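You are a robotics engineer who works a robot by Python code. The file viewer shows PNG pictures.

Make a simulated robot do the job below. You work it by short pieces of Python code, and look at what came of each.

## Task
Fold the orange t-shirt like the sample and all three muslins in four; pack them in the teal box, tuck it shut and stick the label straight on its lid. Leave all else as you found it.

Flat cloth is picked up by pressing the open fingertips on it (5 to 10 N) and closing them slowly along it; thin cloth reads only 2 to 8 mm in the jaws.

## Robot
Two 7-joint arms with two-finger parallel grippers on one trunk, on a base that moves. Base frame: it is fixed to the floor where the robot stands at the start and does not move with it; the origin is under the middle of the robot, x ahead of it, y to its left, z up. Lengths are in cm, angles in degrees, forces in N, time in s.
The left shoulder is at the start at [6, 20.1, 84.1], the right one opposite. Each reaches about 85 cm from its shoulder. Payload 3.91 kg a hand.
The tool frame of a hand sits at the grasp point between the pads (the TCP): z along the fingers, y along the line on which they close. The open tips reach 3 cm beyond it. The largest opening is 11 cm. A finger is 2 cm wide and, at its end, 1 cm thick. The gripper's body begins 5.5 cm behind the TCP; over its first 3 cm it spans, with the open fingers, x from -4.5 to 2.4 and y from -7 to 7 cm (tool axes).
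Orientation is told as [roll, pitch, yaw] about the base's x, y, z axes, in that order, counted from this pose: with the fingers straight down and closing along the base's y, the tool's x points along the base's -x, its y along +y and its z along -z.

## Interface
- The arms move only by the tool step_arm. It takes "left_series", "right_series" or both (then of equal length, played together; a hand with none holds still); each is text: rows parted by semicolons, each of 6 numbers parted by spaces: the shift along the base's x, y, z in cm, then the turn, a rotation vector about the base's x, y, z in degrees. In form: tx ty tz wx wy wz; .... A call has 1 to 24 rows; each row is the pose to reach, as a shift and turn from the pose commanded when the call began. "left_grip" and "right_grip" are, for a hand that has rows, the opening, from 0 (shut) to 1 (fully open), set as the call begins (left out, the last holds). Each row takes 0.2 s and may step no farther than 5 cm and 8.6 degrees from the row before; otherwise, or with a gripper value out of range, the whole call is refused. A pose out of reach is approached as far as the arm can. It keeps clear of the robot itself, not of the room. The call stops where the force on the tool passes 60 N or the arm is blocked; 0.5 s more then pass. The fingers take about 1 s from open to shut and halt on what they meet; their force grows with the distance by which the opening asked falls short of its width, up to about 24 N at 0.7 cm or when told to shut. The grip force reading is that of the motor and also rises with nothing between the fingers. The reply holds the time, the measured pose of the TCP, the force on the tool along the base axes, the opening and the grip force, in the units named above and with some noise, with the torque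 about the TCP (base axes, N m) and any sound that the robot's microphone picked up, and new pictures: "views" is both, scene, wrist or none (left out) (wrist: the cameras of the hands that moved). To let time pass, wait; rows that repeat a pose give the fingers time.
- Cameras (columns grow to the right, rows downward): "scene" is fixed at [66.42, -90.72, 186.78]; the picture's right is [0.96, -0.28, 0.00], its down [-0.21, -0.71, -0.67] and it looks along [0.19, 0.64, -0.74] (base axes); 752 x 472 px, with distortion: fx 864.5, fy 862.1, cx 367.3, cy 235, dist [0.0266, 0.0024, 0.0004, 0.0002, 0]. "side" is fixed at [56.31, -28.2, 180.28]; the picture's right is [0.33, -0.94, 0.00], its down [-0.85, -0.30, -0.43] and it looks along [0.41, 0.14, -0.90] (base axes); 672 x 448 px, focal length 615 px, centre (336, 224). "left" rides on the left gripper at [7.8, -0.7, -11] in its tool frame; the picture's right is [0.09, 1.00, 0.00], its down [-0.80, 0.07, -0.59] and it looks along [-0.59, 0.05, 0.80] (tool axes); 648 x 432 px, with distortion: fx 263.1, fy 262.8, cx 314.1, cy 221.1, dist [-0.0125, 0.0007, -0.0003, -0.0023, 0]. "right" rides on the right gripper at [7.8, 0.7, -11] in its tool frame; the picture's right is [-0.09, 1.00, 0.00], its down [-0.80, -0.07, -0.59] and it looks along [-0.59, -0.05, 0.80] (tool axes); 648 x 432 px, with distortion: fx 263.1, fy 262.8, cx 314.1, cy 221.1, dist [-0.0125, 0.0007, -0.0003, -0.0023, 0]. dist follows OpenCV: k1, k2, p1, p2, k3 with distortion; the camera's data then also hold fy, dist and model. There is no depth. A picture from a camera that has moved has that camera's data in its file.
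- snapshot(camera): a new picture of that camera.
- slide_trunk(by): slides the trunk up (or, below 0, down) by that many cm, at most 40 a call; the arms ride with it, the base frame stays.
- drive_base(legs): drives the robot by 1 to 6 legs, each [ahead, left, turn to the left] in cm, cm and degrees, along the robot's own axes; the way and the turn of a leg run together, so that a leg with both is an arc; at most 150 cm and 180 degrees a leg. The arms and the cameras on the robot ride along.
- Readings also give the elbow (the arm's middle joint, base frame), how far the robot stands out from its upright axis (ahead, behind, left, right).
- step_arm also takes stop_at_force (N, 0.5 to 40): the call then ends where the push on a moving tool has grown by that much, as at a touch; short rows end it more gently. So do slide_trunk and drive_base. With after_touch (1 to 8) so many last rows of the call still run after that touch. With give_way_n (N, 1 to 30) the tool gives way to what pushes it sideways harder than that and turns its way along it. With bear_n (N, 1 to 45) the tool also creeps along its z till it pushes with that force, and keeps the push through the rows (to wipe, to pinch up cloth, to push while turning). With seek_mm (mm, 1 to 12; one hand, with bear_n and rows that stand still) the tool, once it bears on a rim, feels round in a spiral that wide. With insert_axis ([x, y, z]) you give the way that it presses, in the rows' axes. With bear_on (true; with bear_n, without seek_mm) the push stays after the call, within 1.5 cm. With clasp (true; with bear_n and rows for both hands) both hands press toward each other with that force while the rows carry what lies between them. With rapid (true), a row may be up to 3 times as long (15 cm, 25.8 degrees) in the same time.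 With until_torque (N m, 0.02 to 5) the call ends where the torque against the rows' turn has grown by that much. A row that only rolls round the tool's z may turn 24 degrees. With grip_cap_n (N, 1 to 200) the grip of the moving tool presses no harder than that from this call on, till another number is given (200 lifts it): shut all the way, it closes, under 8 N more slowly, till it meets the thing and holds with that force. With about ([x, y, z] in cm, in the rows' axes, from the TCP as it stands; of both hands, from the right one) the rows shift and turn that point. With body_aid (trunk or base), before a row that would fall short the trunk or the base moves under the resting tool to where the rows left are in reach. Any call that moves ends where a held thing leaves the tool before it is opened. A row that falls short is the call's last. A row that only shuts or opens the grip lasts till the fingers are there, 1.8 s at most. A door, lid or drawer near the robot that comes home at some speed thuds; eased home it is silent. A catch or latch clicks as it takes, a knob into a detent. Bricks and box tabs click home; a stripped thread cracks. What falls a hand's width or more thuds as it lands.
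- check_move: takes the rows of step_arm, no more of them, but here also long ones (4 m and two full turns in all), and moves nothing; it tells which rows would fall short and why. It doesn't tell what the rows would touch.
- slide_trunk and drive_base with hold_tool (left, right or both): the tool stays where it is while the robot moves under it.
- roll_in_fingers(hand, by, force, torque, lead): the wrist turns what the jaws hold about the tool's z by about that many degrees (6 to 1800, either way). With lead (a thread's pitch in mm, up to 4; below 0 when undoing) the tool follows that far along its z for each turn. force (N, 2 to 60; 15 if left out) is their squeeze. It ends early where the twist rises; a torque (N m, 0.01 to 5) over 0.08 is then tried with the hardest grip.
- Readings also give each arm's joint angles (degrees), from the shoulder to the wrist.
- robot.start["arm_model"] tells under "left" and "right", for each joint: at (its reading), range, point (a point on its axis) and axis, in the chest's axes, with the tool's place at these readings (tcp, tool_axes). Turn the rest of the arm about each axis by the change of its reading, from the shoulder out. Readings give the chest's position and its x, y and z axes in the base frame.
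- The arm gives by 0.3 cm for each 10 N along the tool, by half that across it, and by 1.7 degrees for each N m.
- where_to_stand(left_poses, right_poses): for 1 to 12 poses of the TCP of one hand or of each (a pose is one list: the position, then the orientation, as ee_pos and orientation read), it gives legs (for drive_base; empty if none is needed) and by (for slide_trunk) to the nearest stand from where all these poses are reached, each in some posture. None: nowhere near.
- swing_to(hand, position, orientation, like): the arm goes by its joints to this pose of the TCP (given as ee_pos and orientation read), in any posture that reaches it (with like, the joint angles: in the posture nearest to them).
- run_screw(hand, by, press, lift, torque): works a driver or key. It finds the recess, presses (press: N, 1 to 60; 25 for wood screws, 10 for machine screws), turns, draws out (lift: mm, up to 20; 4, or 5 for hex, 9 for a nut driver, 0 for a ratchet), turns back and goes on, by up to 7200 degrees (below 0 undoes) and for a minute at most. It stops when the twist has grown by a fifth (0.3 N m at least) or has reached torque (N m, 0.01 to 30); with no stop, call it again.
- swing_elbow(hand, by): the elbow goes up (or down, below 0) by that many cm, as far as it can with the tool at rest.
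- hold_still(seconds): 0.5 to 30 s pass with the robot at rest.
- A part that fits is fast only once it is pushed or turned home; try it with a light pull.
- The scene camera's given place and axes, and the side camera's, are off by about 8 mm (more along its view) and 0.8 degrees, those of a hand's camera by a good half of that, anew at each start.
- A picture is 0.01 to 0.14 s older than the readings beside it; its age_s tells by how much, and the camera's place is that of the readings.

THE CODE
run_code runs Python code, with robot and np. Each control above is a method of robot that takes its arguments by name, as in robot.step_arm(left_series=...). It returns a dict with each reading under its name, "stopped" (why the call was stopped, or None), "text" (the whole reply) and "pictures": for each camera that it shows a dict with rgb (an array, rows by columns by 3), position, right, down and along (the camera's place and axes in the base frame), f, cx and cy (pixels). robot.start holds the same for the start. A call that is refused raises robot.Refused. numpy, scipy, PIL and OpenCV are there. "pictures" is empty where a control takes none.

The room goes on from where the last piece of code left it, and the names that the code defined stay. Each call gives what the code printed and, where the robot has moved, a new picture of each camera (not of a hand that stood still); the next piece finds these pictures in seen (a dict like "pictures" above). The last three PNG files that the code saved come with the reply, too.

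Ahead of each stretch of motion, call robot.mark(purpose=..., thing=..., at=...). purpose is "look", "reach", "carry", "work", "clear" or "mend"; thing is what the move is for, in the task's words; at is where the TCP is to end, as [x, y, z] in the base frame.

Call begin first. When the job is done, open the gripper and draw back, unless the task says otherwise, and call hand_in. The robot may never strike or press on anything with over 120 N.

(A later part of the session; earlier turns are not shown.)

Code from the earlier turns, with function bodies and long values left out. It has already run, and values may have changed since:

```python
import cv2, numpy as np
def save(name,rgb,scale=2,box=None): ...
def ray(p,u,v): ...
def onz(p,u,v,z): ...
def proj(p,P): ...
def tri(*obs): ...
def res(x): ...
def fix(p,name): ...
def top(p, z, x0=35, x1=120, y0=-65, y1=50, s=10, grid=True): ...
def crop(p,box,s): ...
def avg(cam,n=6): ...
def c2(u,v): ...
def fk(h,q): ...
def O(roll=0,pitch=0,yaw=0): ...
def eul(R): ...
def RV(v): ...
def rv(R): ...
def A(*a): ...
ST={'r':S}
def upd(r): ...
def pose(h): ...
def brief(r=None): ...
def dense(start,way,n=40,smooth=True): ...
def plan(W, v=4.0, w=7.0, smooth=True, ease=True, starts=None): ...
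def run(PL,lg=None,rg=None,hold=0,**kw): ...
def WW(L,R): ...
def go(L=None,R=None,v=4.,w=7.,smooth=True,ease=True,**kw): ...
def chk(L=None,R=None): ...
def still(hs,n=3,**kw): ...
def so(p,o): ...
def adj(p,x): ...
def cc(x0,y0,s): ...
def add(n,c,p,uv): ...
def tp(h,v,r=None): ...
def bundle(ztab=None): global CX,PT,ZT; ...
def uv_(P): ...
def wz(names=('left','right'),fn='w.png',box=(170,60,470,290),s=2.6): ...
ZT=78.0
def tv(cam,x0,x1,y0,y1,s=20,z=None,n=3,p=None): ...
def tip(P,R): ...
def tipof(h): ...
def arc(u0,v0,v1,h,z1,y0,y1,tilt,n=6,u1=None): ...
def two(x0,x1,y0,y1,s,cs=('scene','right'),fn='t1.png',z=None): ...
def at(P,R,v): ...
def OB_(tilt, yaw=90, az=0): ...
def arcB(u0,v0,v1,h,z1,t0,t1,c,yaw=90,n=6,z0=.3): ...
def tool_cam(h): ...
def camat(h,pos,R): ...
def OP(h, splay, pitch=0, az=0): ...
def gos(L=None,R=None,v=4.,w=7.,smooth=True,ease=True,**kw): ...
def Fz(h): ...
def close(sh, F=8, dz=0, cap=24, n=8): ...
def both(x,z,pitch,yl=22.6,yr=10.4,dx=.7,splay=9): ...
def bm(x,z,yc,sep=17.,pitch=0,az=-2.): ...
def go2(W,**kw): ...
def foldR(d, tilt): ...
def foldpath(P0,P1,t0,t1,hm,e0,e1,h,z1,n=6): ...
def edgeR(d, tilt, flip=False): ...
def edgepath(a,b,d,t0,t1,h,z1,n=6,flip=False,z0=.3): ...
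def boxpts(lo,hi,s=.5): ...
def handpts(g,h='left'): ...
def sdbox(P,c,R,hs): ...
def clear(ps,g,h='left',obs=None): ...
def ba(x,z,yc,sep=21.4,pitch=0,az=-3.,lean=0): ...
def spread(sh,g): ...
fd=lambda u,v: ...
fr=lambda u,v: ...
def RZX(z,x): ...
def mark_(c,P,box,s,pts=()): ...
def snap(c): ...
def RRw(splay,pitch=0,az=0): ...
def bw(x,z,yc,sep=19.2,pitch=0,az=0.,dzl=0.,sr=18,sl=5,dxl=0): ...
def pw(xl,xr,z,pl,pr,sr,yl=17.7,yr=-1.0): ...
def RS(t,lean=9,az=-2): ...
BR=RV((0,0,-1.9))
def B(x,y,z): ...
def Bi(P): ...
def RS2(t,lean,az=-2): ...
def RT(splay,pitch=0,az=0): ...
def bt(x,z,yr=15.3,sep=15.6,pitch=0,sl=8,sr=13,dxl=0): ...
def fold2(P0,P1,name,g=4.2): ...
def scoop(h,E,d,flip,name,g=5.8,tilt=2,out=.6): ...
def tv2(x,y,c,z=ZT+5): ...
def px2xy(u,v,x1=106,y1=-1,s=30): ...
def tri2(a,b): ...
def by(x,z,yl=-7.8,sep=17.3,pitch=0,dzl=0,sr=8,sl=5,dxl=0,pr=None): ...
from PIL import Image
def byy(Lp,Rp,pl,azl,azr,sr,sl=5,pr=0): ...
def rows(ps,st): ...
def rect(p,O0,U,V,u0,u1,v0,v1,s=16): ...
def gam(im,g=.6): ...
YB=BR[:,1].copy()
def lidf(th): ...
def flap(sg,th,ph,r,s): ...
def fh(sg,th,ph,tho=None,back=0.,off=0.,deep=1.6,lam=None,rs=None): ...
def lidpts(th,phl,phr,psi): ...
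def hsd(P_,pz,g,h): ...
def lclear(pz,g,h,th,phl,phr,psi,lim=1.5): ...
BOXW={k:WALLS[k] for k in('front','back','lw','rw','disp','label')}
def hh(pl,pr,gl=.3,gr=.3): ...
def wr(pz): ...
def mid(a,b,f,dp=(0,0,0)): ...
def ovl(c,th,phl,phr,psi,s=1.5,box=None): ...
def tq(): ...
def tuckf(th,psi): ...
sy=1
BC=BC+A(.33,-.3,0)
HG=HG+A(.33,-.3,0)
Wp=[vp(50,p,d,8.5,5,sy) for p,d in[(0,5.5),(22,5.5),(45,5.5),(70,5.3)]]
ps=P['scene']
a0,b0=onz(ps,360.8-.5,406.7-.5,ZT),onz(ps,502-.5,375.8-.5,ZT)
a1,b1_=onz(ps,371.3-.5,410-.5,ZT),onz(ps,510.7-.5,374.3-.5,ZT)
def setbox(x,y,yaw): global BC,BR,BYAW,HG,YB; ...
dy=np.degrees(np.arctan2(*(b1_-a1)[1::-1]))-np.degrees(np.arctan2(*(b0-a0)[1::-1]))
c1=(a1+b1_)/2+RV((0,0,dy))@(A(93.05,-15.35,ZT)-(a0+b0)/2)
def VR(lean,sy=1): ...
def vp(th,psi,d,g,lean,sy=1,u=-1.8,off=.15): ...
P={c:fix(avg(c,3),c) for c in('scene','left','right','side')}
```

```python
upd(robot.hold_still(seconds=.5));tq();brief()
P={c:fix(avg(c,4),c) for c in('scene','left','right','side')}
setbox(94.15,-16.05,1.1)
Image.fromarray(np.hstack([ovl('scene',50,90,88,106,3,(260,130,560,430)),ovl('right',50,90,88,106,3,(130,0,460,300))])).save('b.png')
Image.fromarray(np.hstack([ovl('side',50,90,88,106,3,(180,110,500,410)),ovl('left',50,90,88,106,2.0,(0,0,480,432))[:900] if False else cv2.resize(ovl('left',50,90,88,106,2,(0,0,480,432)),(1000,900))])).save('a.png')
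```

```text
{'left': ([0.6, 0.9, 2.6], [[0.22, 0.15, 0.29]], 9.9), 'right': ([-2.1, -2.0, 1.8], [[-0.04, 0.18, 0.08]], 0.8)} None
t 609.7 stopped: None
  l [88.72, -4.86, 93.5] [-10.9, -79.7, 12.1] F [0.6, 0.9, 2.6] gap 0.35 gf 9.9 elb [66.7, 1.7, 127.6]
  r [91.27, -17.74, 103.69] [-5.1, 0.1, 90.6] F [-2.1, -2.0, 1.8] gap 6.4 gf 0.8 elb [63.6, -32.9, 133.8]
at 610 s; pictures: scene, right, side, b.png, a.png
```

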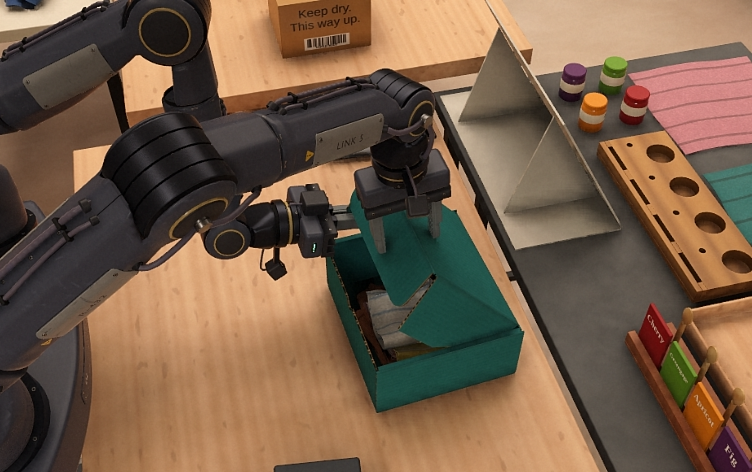

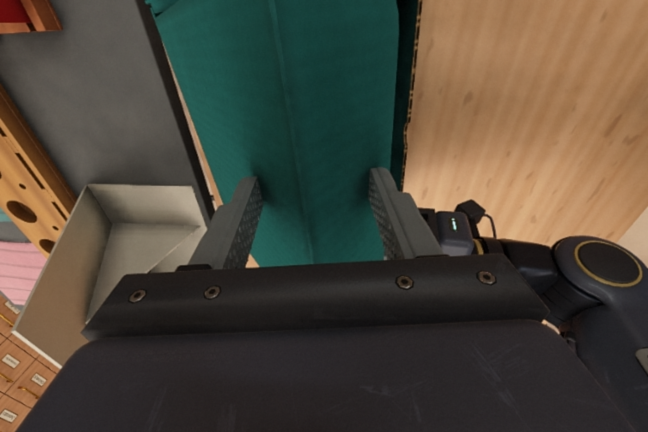

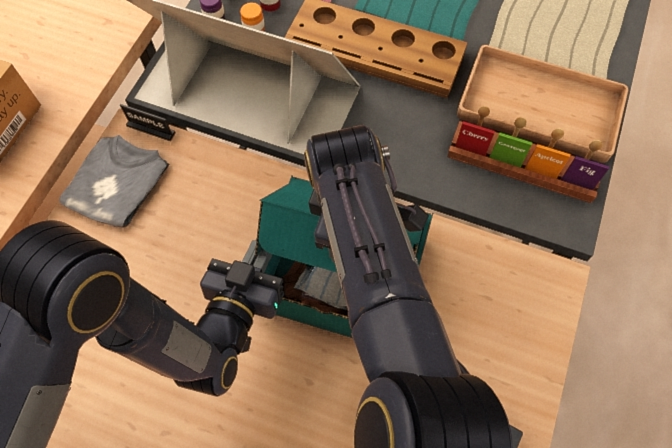

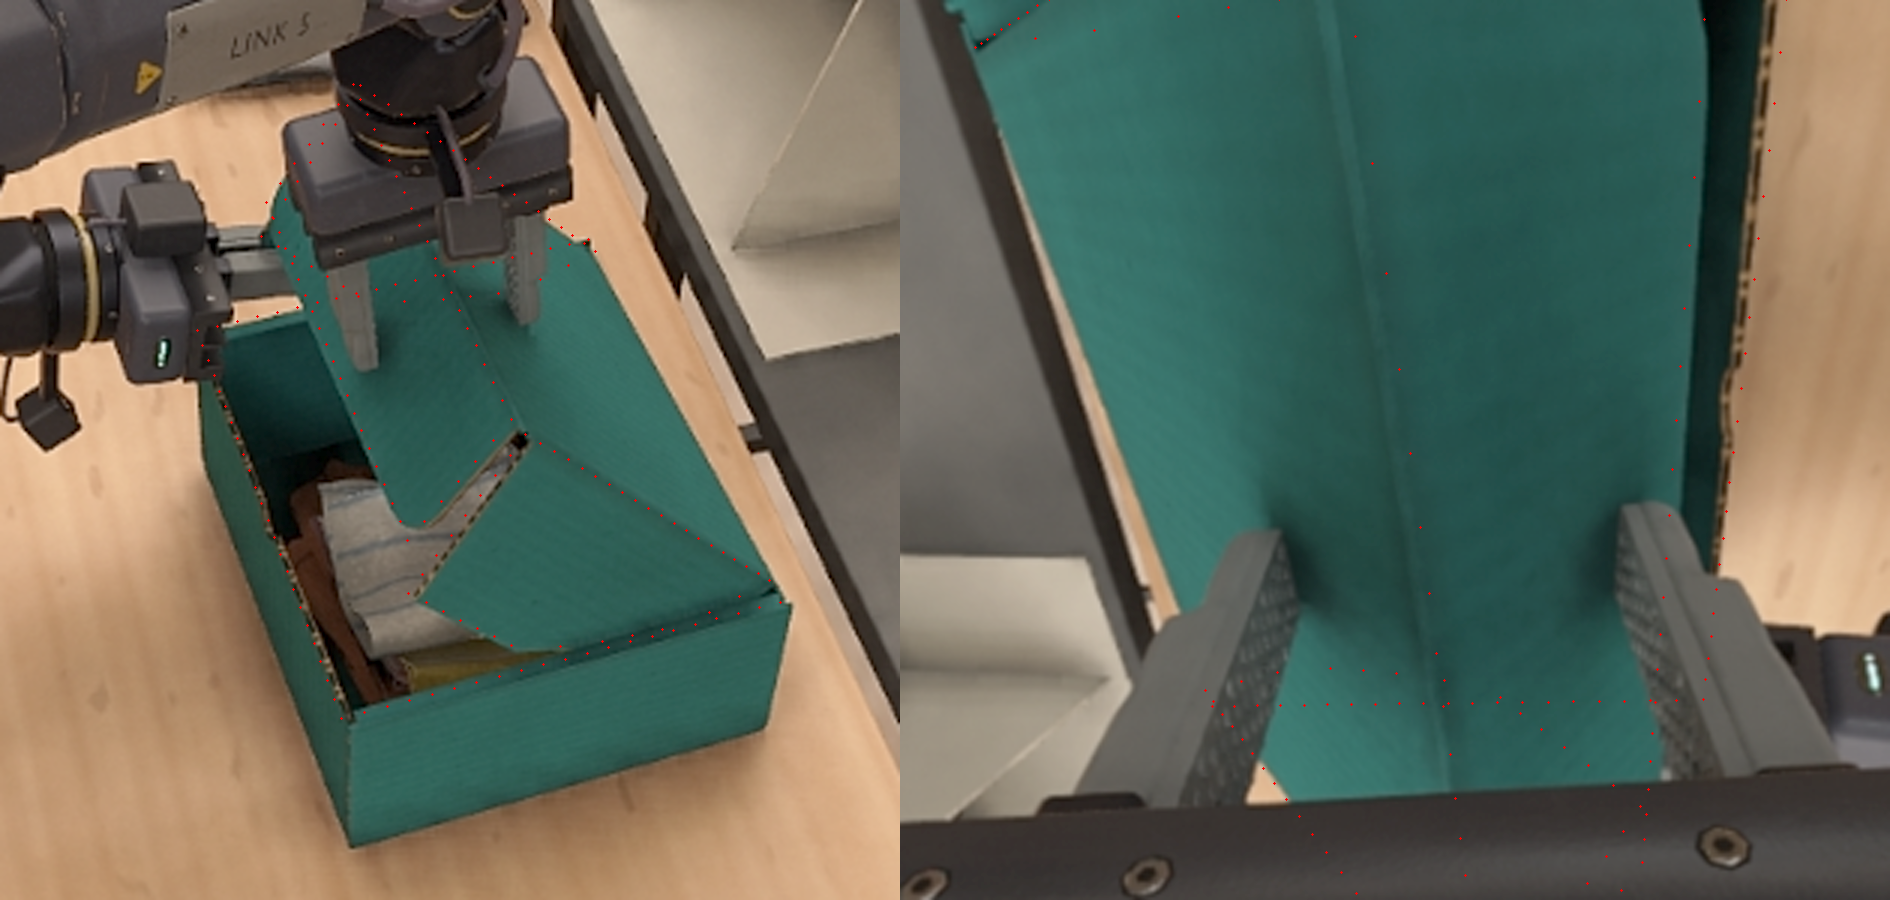

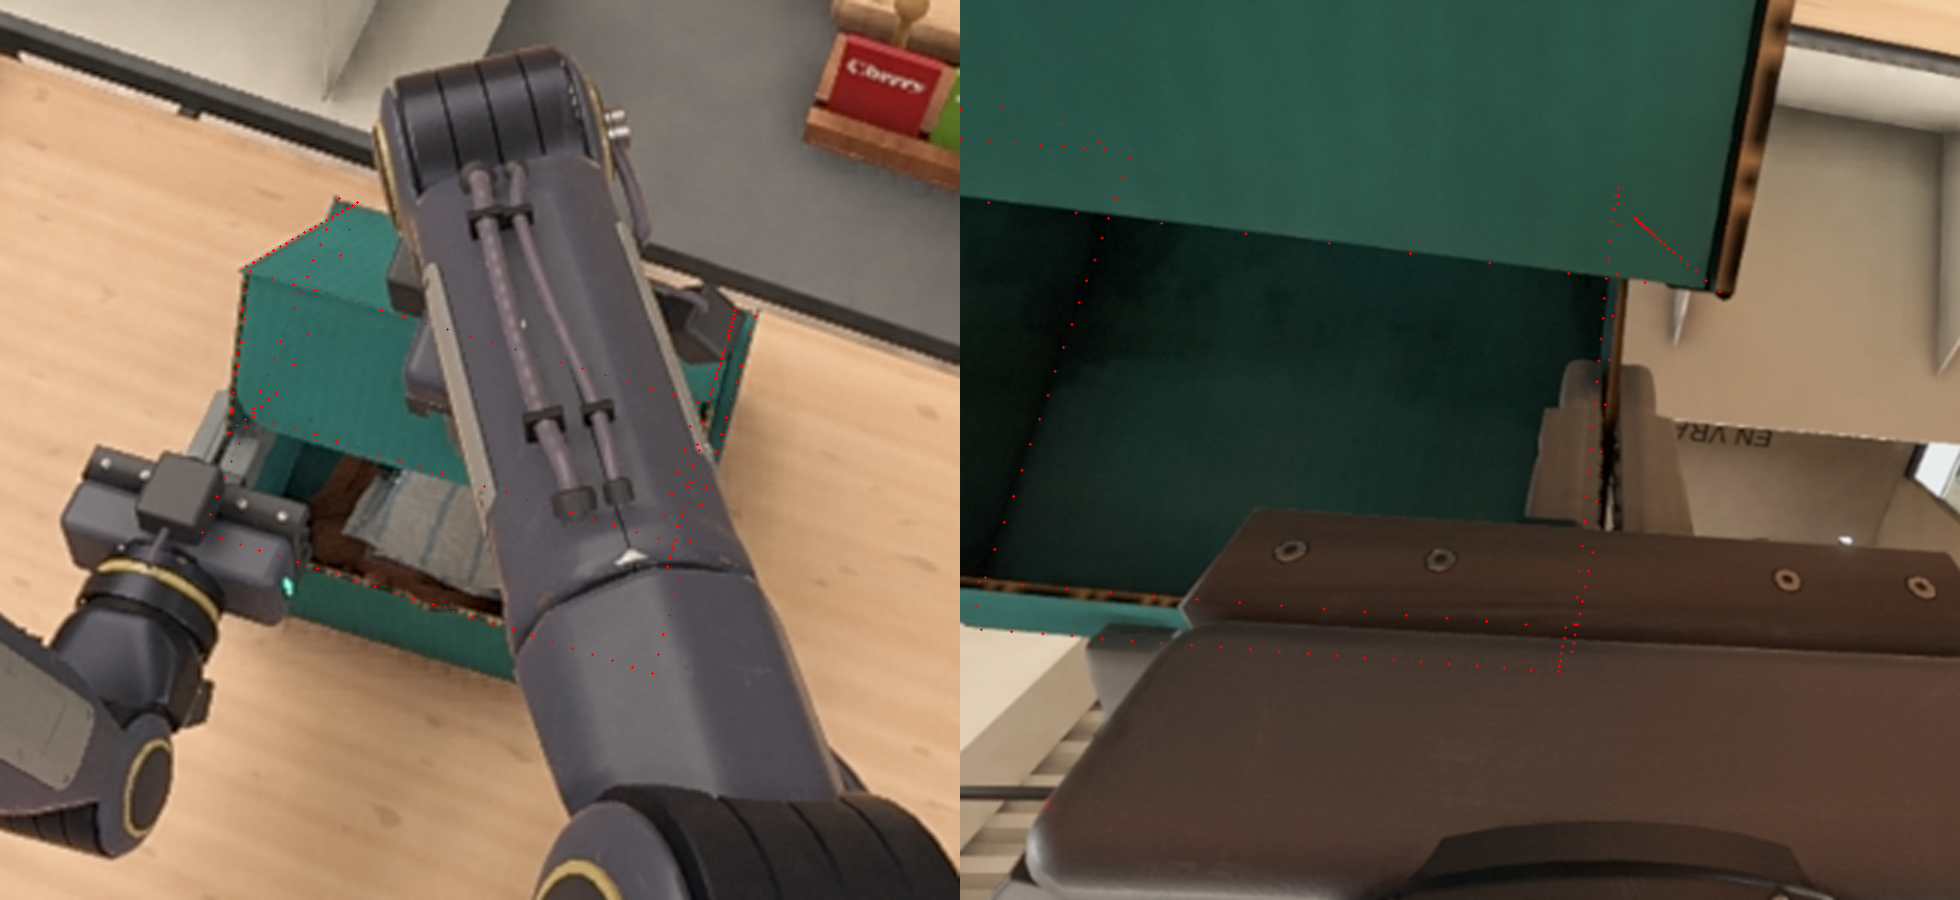

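```python
setbox(94.35,-16.15,2.0)
p0,R0=pose('right')
go(R=[(p0+A(-.15,0,-.1),RV((0,0,1.2))@R0)],rg=6.05,hold=3);tq()
robot.mark(purpose='clear',thing='teal box, left side flap',at=[80,-3,95])
still(['left'],n=4,lg=2.4);tq()
brief()
P={c:fix(avg(c,4),c) for c in('scene','left','right','side')}
Image.fromarray(np.hstack([ovl('scene',50,88,88,107,3,(260,130,560,430)),ovl('right',50,88,88,107,3,(130,0,460,300))])).save('b.png')
```

```text
{'left': ([-0.6, 0.5, 1.7], [[0.23, 0.05, 0.23]], 9.3), 'right': ([-0.2, -1.1, 2.4], [[-0.03, 0.12, 0.0]], 1.6)} None
    {'left': ([-1.7, -0.4, 1.6], [[0.01, 0.2, 0.07]], 0.1), 'right': ([-0.8, -1.0, 2.4], [[-0.03, 0.07, 0.0]], 1.9)} None
t 612.0 stopped: None
  l [88.64, -4.9, 93.49] [-11.9, -79.7, 12.8] F [-1.7, -0.4, 1.6] gap 2.44 gf 0.1 elb [66.7, 1.8, 127.6]
  r [91.18, -17.67, 103.72] [-5.4, -0.1, 91.7] F [-0.8, -1.0, 2.4] gap 6.08 gf 1.9 elb [63.5, -33.0, 133.9]
  > left joints allow a turn about the tool's z of: [240.0, -270.0]
at 612 s; pictures: scene, right, left, side, b.png
```

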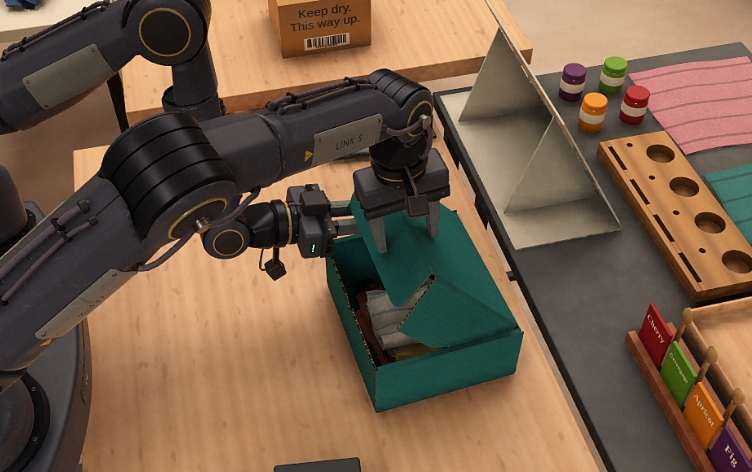

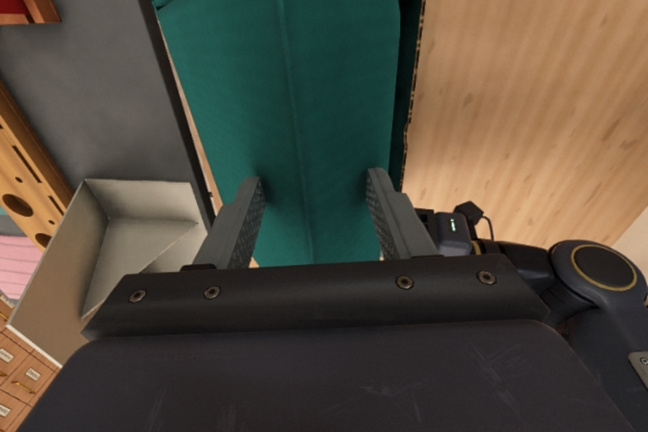

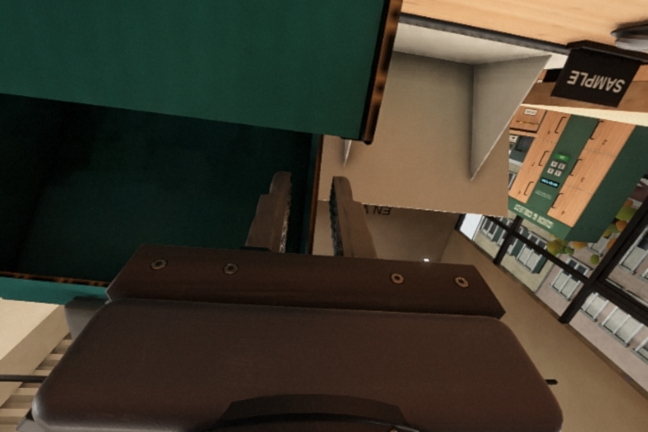

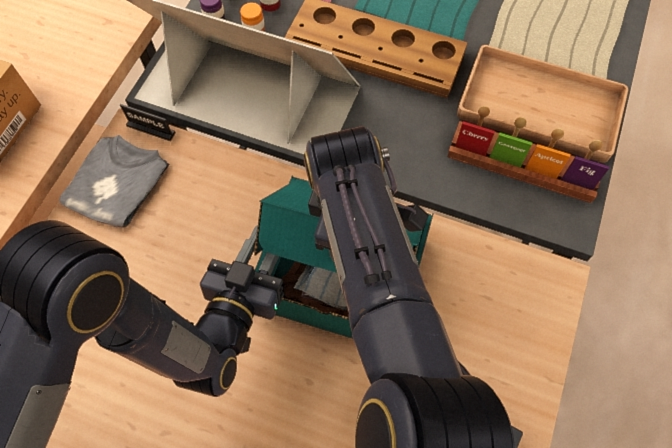

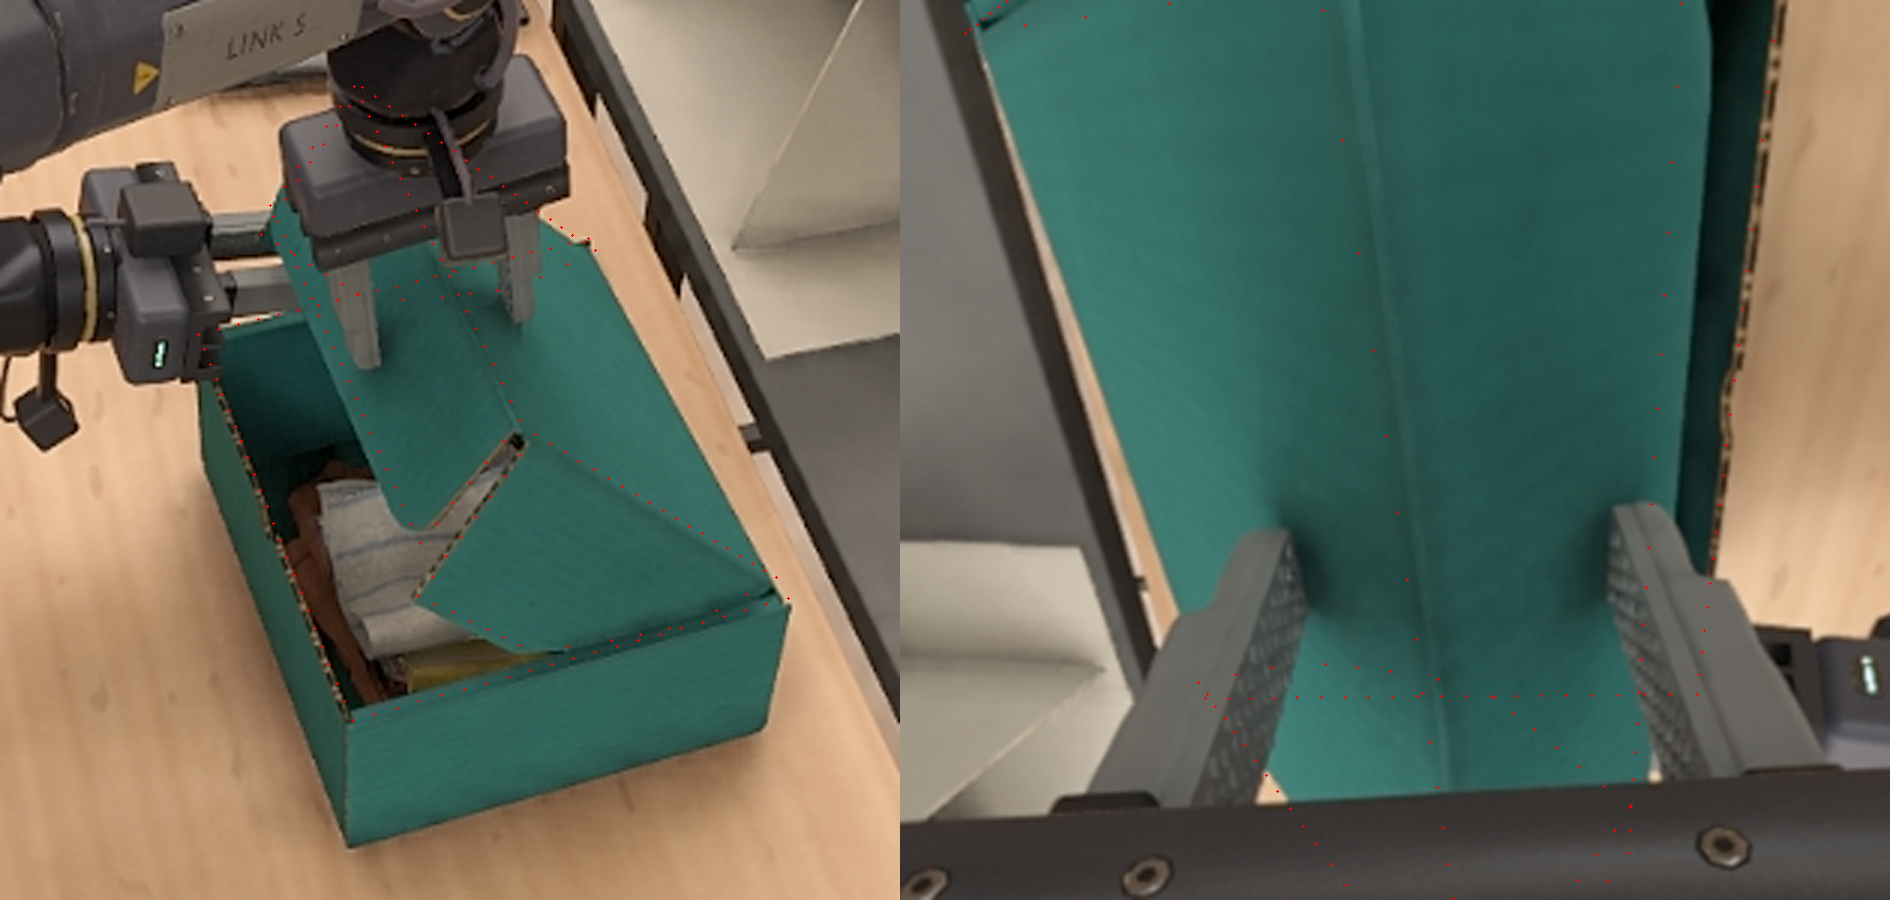

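```python
setbox(94.22,-16.15,1.8)
pl_,Rl=pose('left');pr_,Rr=pose('right');zl=Rl[:,2]
Lw=[(pl_-zl*4.5,Rl),(pl_-zl*8.5+A(0,1.5,.5),Rl),tip((80,4,97),RV((0,0,-25))@RV((0,-50,0))@O())]
Rw=[(pr_+A(.08,0,0),Rr),(pr_+A(.16,0,0),Rr),(pr_+A(.24,0,0),Rr)]
o={}
for pz in plan({'left':Lw})['left']:
    for k,v in lclear(pz,2.4,'left',50,88,88,108,2).items(): o[k]=min(o.get(k,9),v)
print(o,clear(plan({'left':Lw})['left'],2.4,'left',BOXW))
robot.mark(purpose='clear',thing='teal box, left side flap',at=[float(v) for v in Lw[-1][0]])
gos(L=Lw,R=Rw,rg=5.55,v=3.5,w=7,hold=1);tq()
brief()
P={c:fix(avg(c,4),c) for c in('scene','left','right','side')}
Image.fromarray(np.hstack([ovl('scene',50,88,88,110,3,(260,130,560,430)),ovl('right',50,88,88,110,3,(130,0,460,300))])).save('b.png')
Image.fromarray(ovl('left',50,88,88,110,2)).save('a.png')
```

```text
{('fing', 'dl'): 1.1} {}
    {'left': ([-1.3, -1.0, 0.6], [[0.1, -0.04, 0.16]], 0.1), 'right': ([-0.7, -1.2, 3.0], [[0.02, 0.04, 0.02]], 3.8)} None
t 614.5 stopped: None
  l [77.89, 5.05, 98.94] [-0.1, -50.0, -25.0] F [-1.3, -1.0, 0.6] gap 2.44 gf 0.1 elb [53.3, 15.0, 141.5]
  r [91.38, -17.62, 103.73] [-5.3, 0.1, 91.7] F [-0.7, -1.2, 3.0] gap 5.64 gf 3.8 elb [63.6, -32.9, 133.7]
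  > left joints allow a turn about the tool's z of: [260.0, -340.0]
  > right joints allow a turn about the tool's z of: [260.0, -120.0]
at 614 s; pictures: scene, right, left, side, b.png, a.png
```

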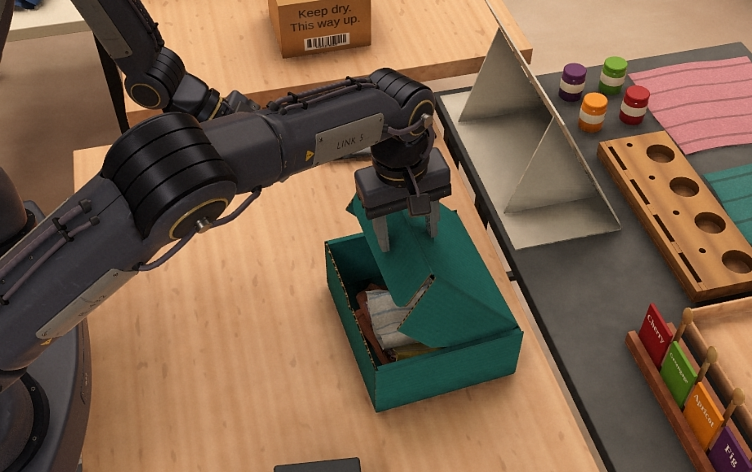

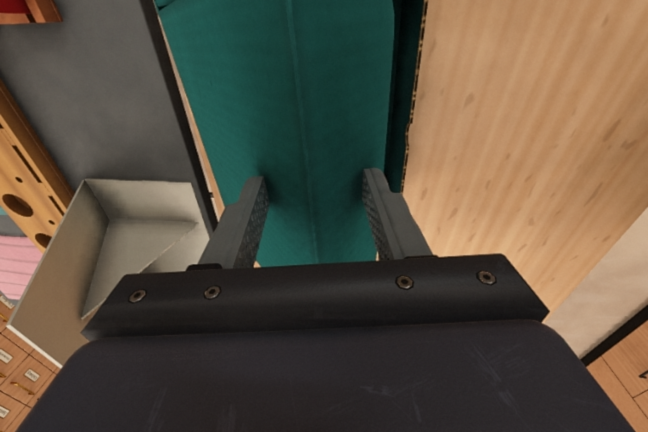

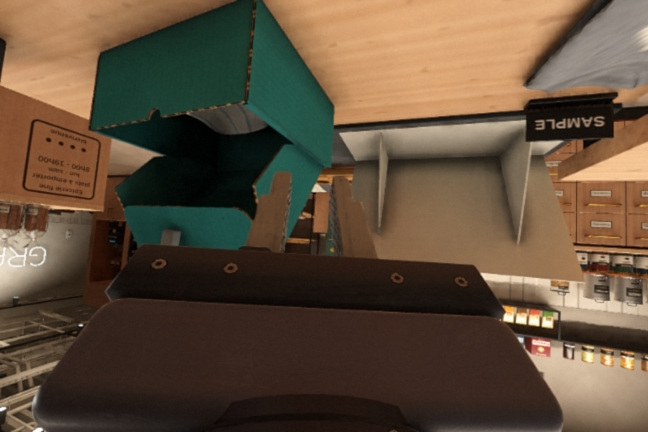

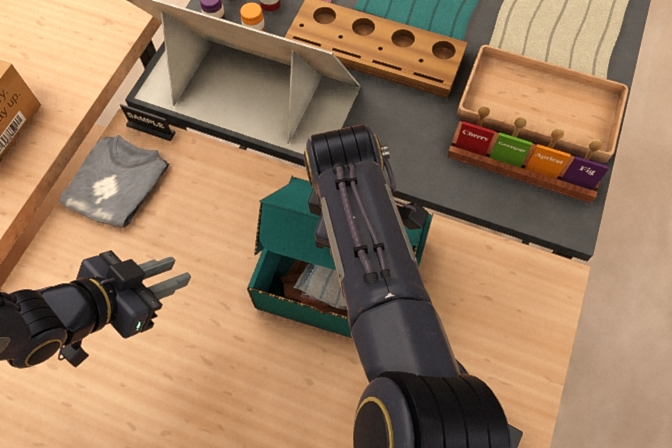

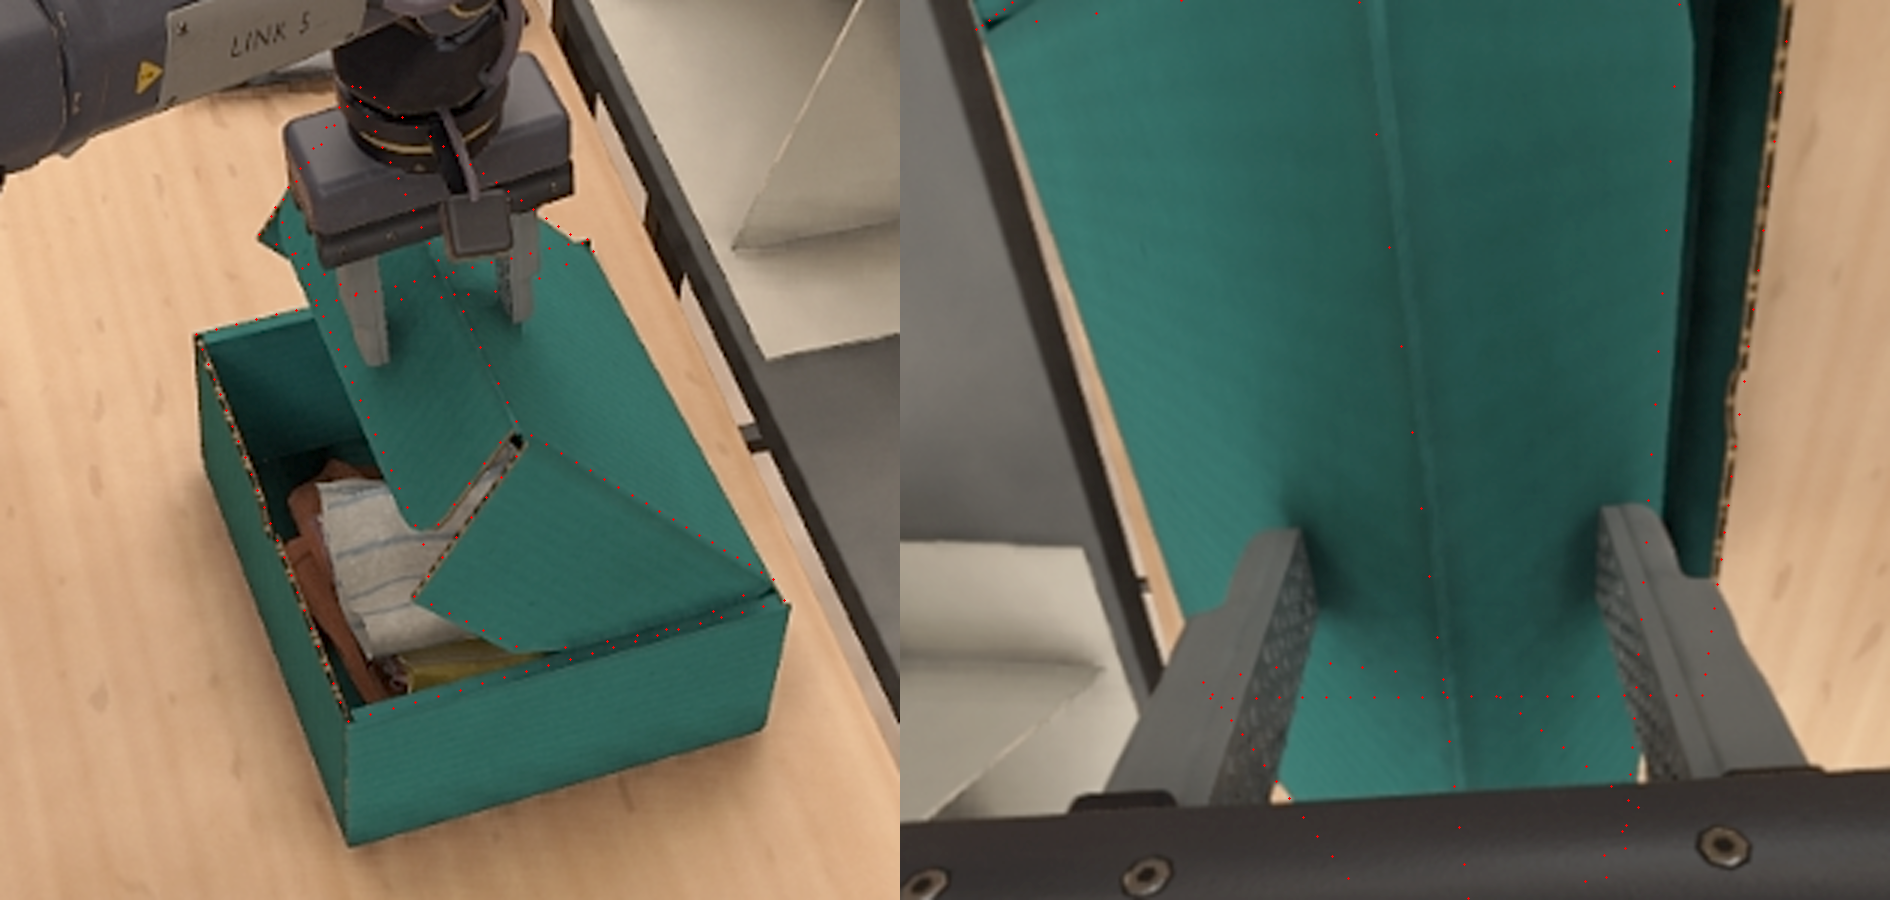

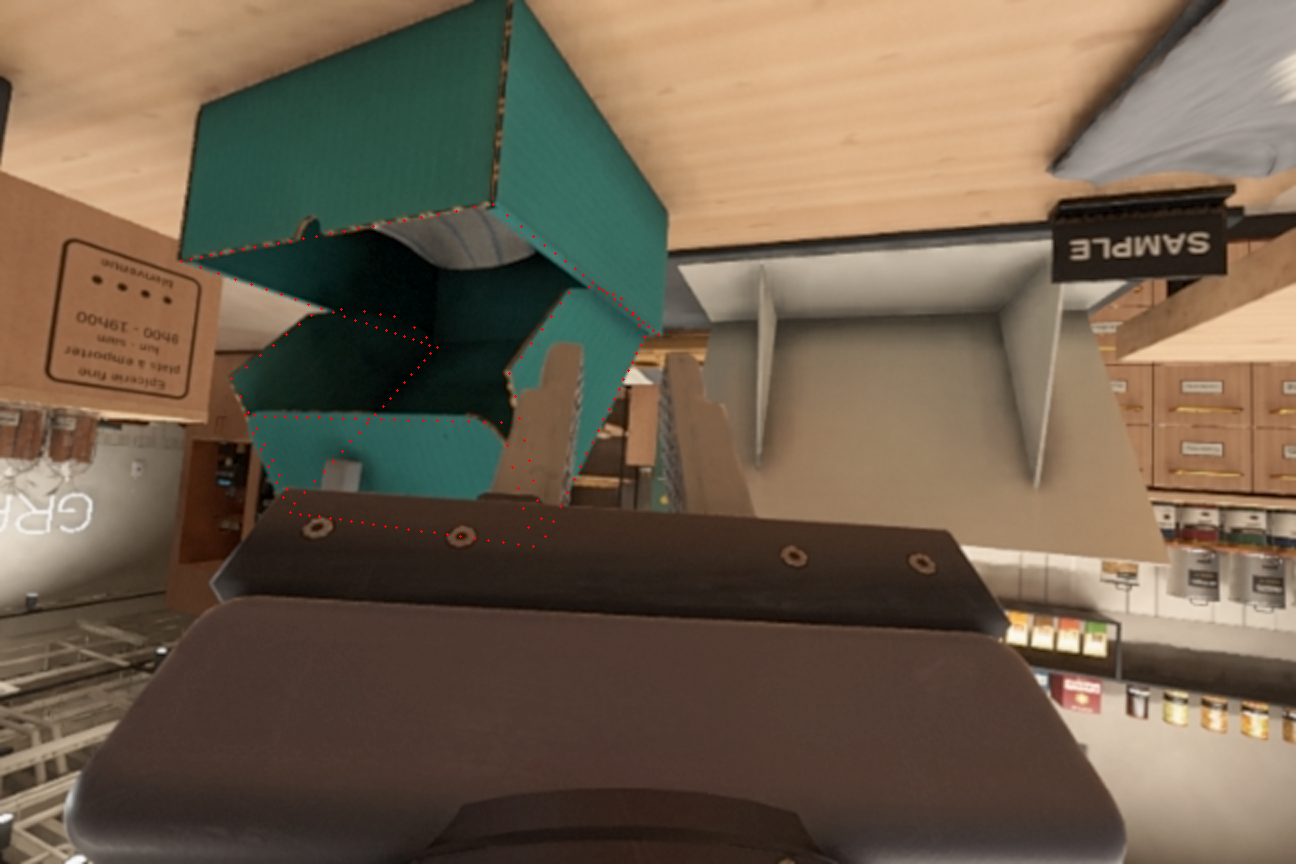

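```python
pr0,Rr0=pose('right')
def hingep(th,p=None,R=None,th0=50):
    p=pr0 if p is None else p;R=Rr0 if R is None else R
    Q=RV(YB*(th-th0));return (HG+Q@(p-HG),Q@R)
print(hingep(26)[0],clear([hingep(18)],5.6,'right',BOXW),hh(pose('left'),hingep(18),2.4,5.6))
robot.mark(purpose='work',thing='teal box, tuck the flap in',at=[float(v) for v in hingep(18)[0]])
gos(R=[hingep(t) for t in(44,38,32,26)],v=1.3,w=4,stop_at_force=8);tq()
P={c:fix(avg(c,3),c) for c in('scene','left','right','side')}
Image.fromarray(np.hstack([ovl('scene',26,89,89,108,3,(260,130,560,430)),ovl('left',26,89,89,108,3,(60,0,390,300))])).save('b.png')
```

```text
[ 86.44 -17.78  96.91] {('fing', 'front'): 1.0} 12.3
    {'left': ([-1.3, -1.1, 0.6], [[0.12, -0.04, 0.17]], 0.1), 'right': ([-0.8, 0.3, 2.1], [[0.02, -0.02, 0.03]], 3.2)} None
at 619 s; pictures: scene, right, side, b.png
```

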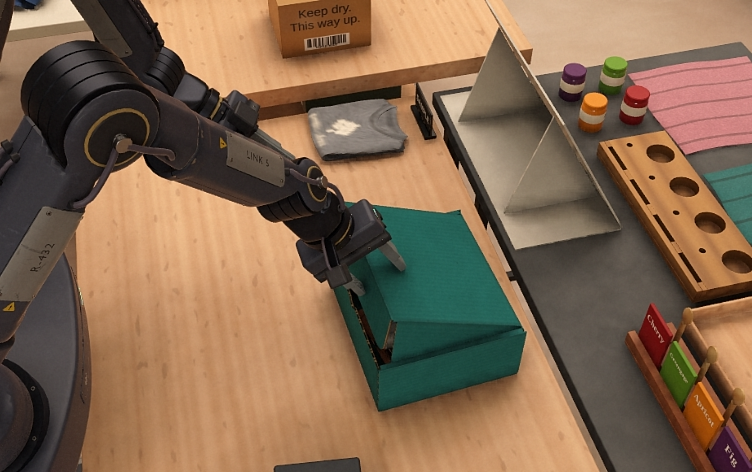

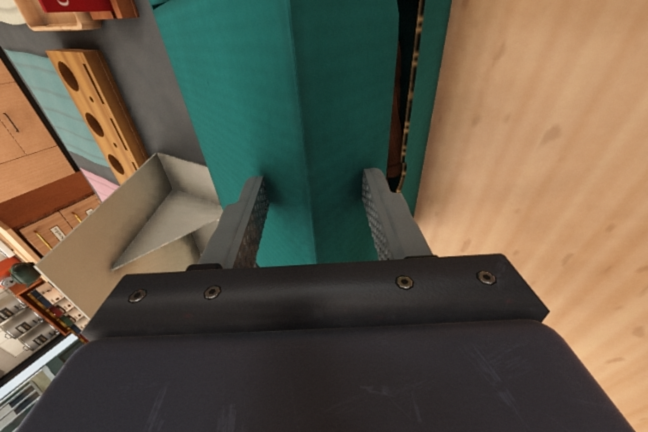

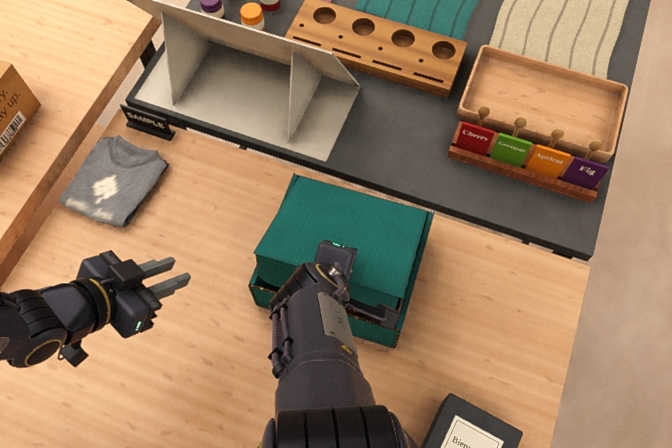

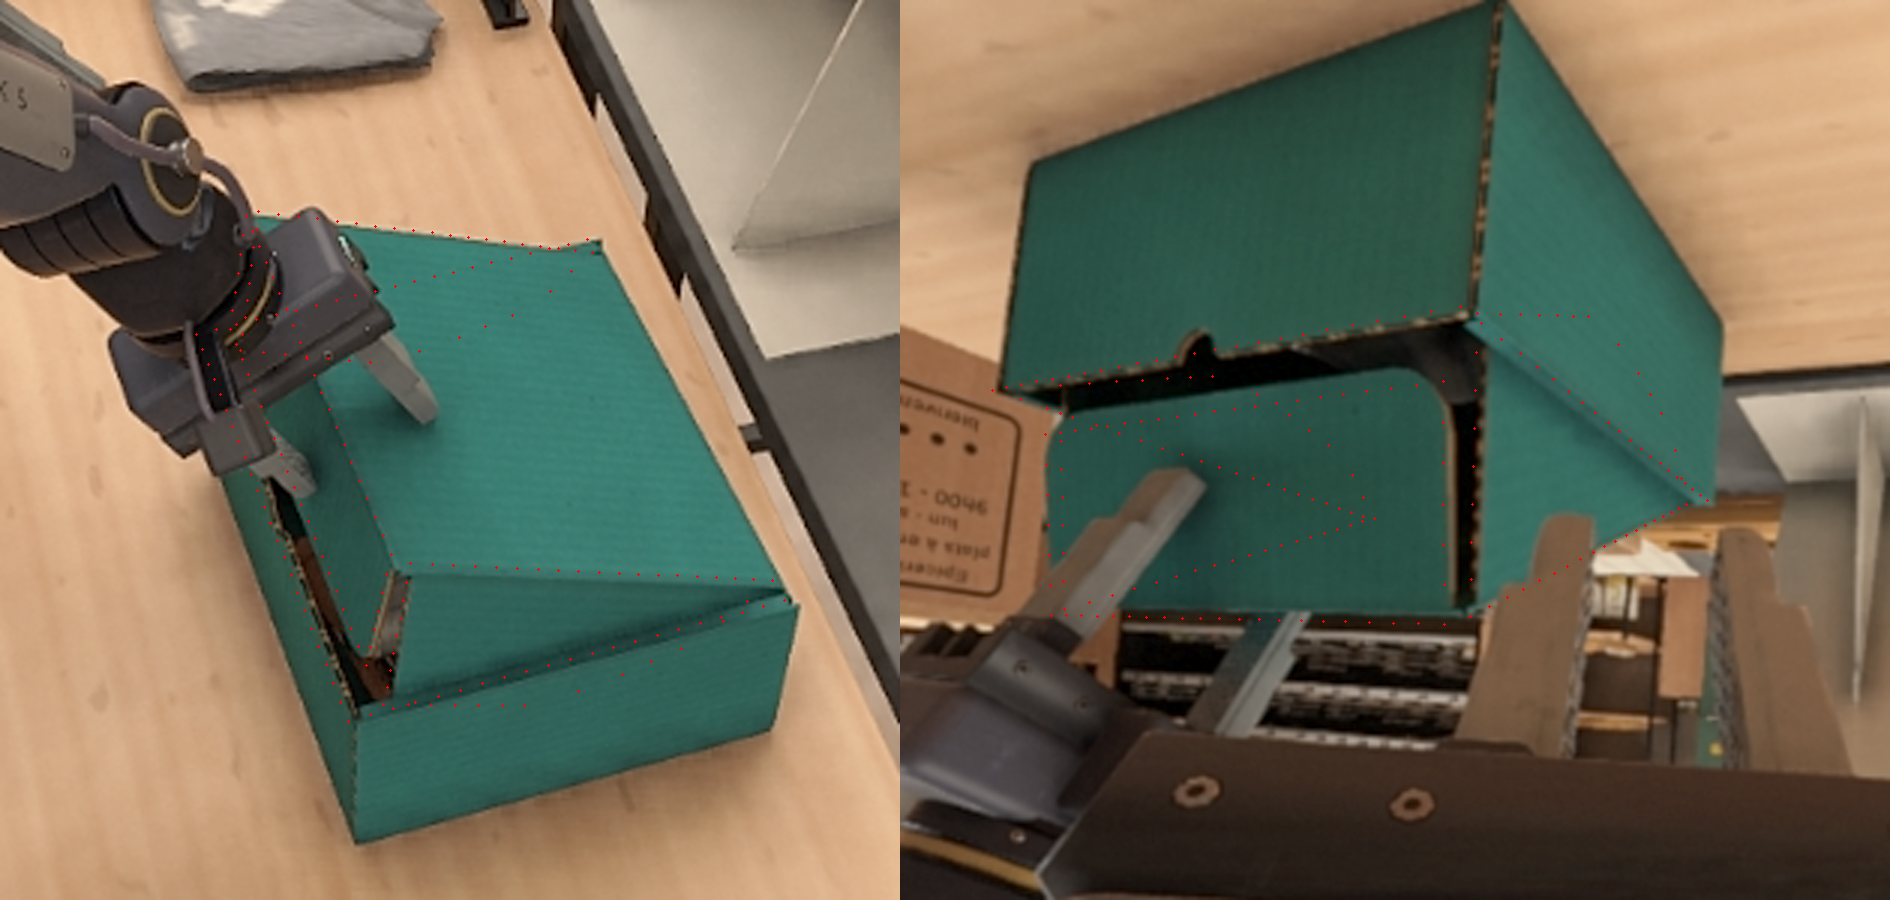

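```python
gos(R=[hingep(t) for t in(22,18.2)],v=.8,w=3,stop_at_force=6,hold=1);tq()
setbox(94.55,-16.1,1.7)
P={c:fix(avg(c,3),c) for c in('scene','left','right','side')}
Image.fromarray(np.hstack([ovl('scene',17,89,89,107,3,(260,130,560,430)),ovl('left',17,89,89,107,3,(60,0,390,300))])).save('b.png')
brief()
```

```text
{'left': ([-1.0, -1.1, 0.4], [[0.12, -0.04, 0.17]], 0.0), 'right': ([-0.1, -0.9, 2.2], [[-0.03, 0.0, -0.01]], 1.0)} None
t 620.7 stopped: None
  l [77.89, 5.08, 98.93] [-0.3, -50.0, -24.9] F [-1.0, -1.1, 0.4] gap 2.44 gf 0.0 elb [53.3, 15.0, 141.5]
  r [85.51, -17.85, 94.3] [-37.4, 0.0, 91.7] F [-0.1, -0.9, 2.2] gap 5.54 gf 1.0 elb [54.2, -16.2, 135.6]
  > right joints allow a turn about the tool's z of: [330.0, -190.0]
at 621 s; pictures: scene, right, side, b.png
```

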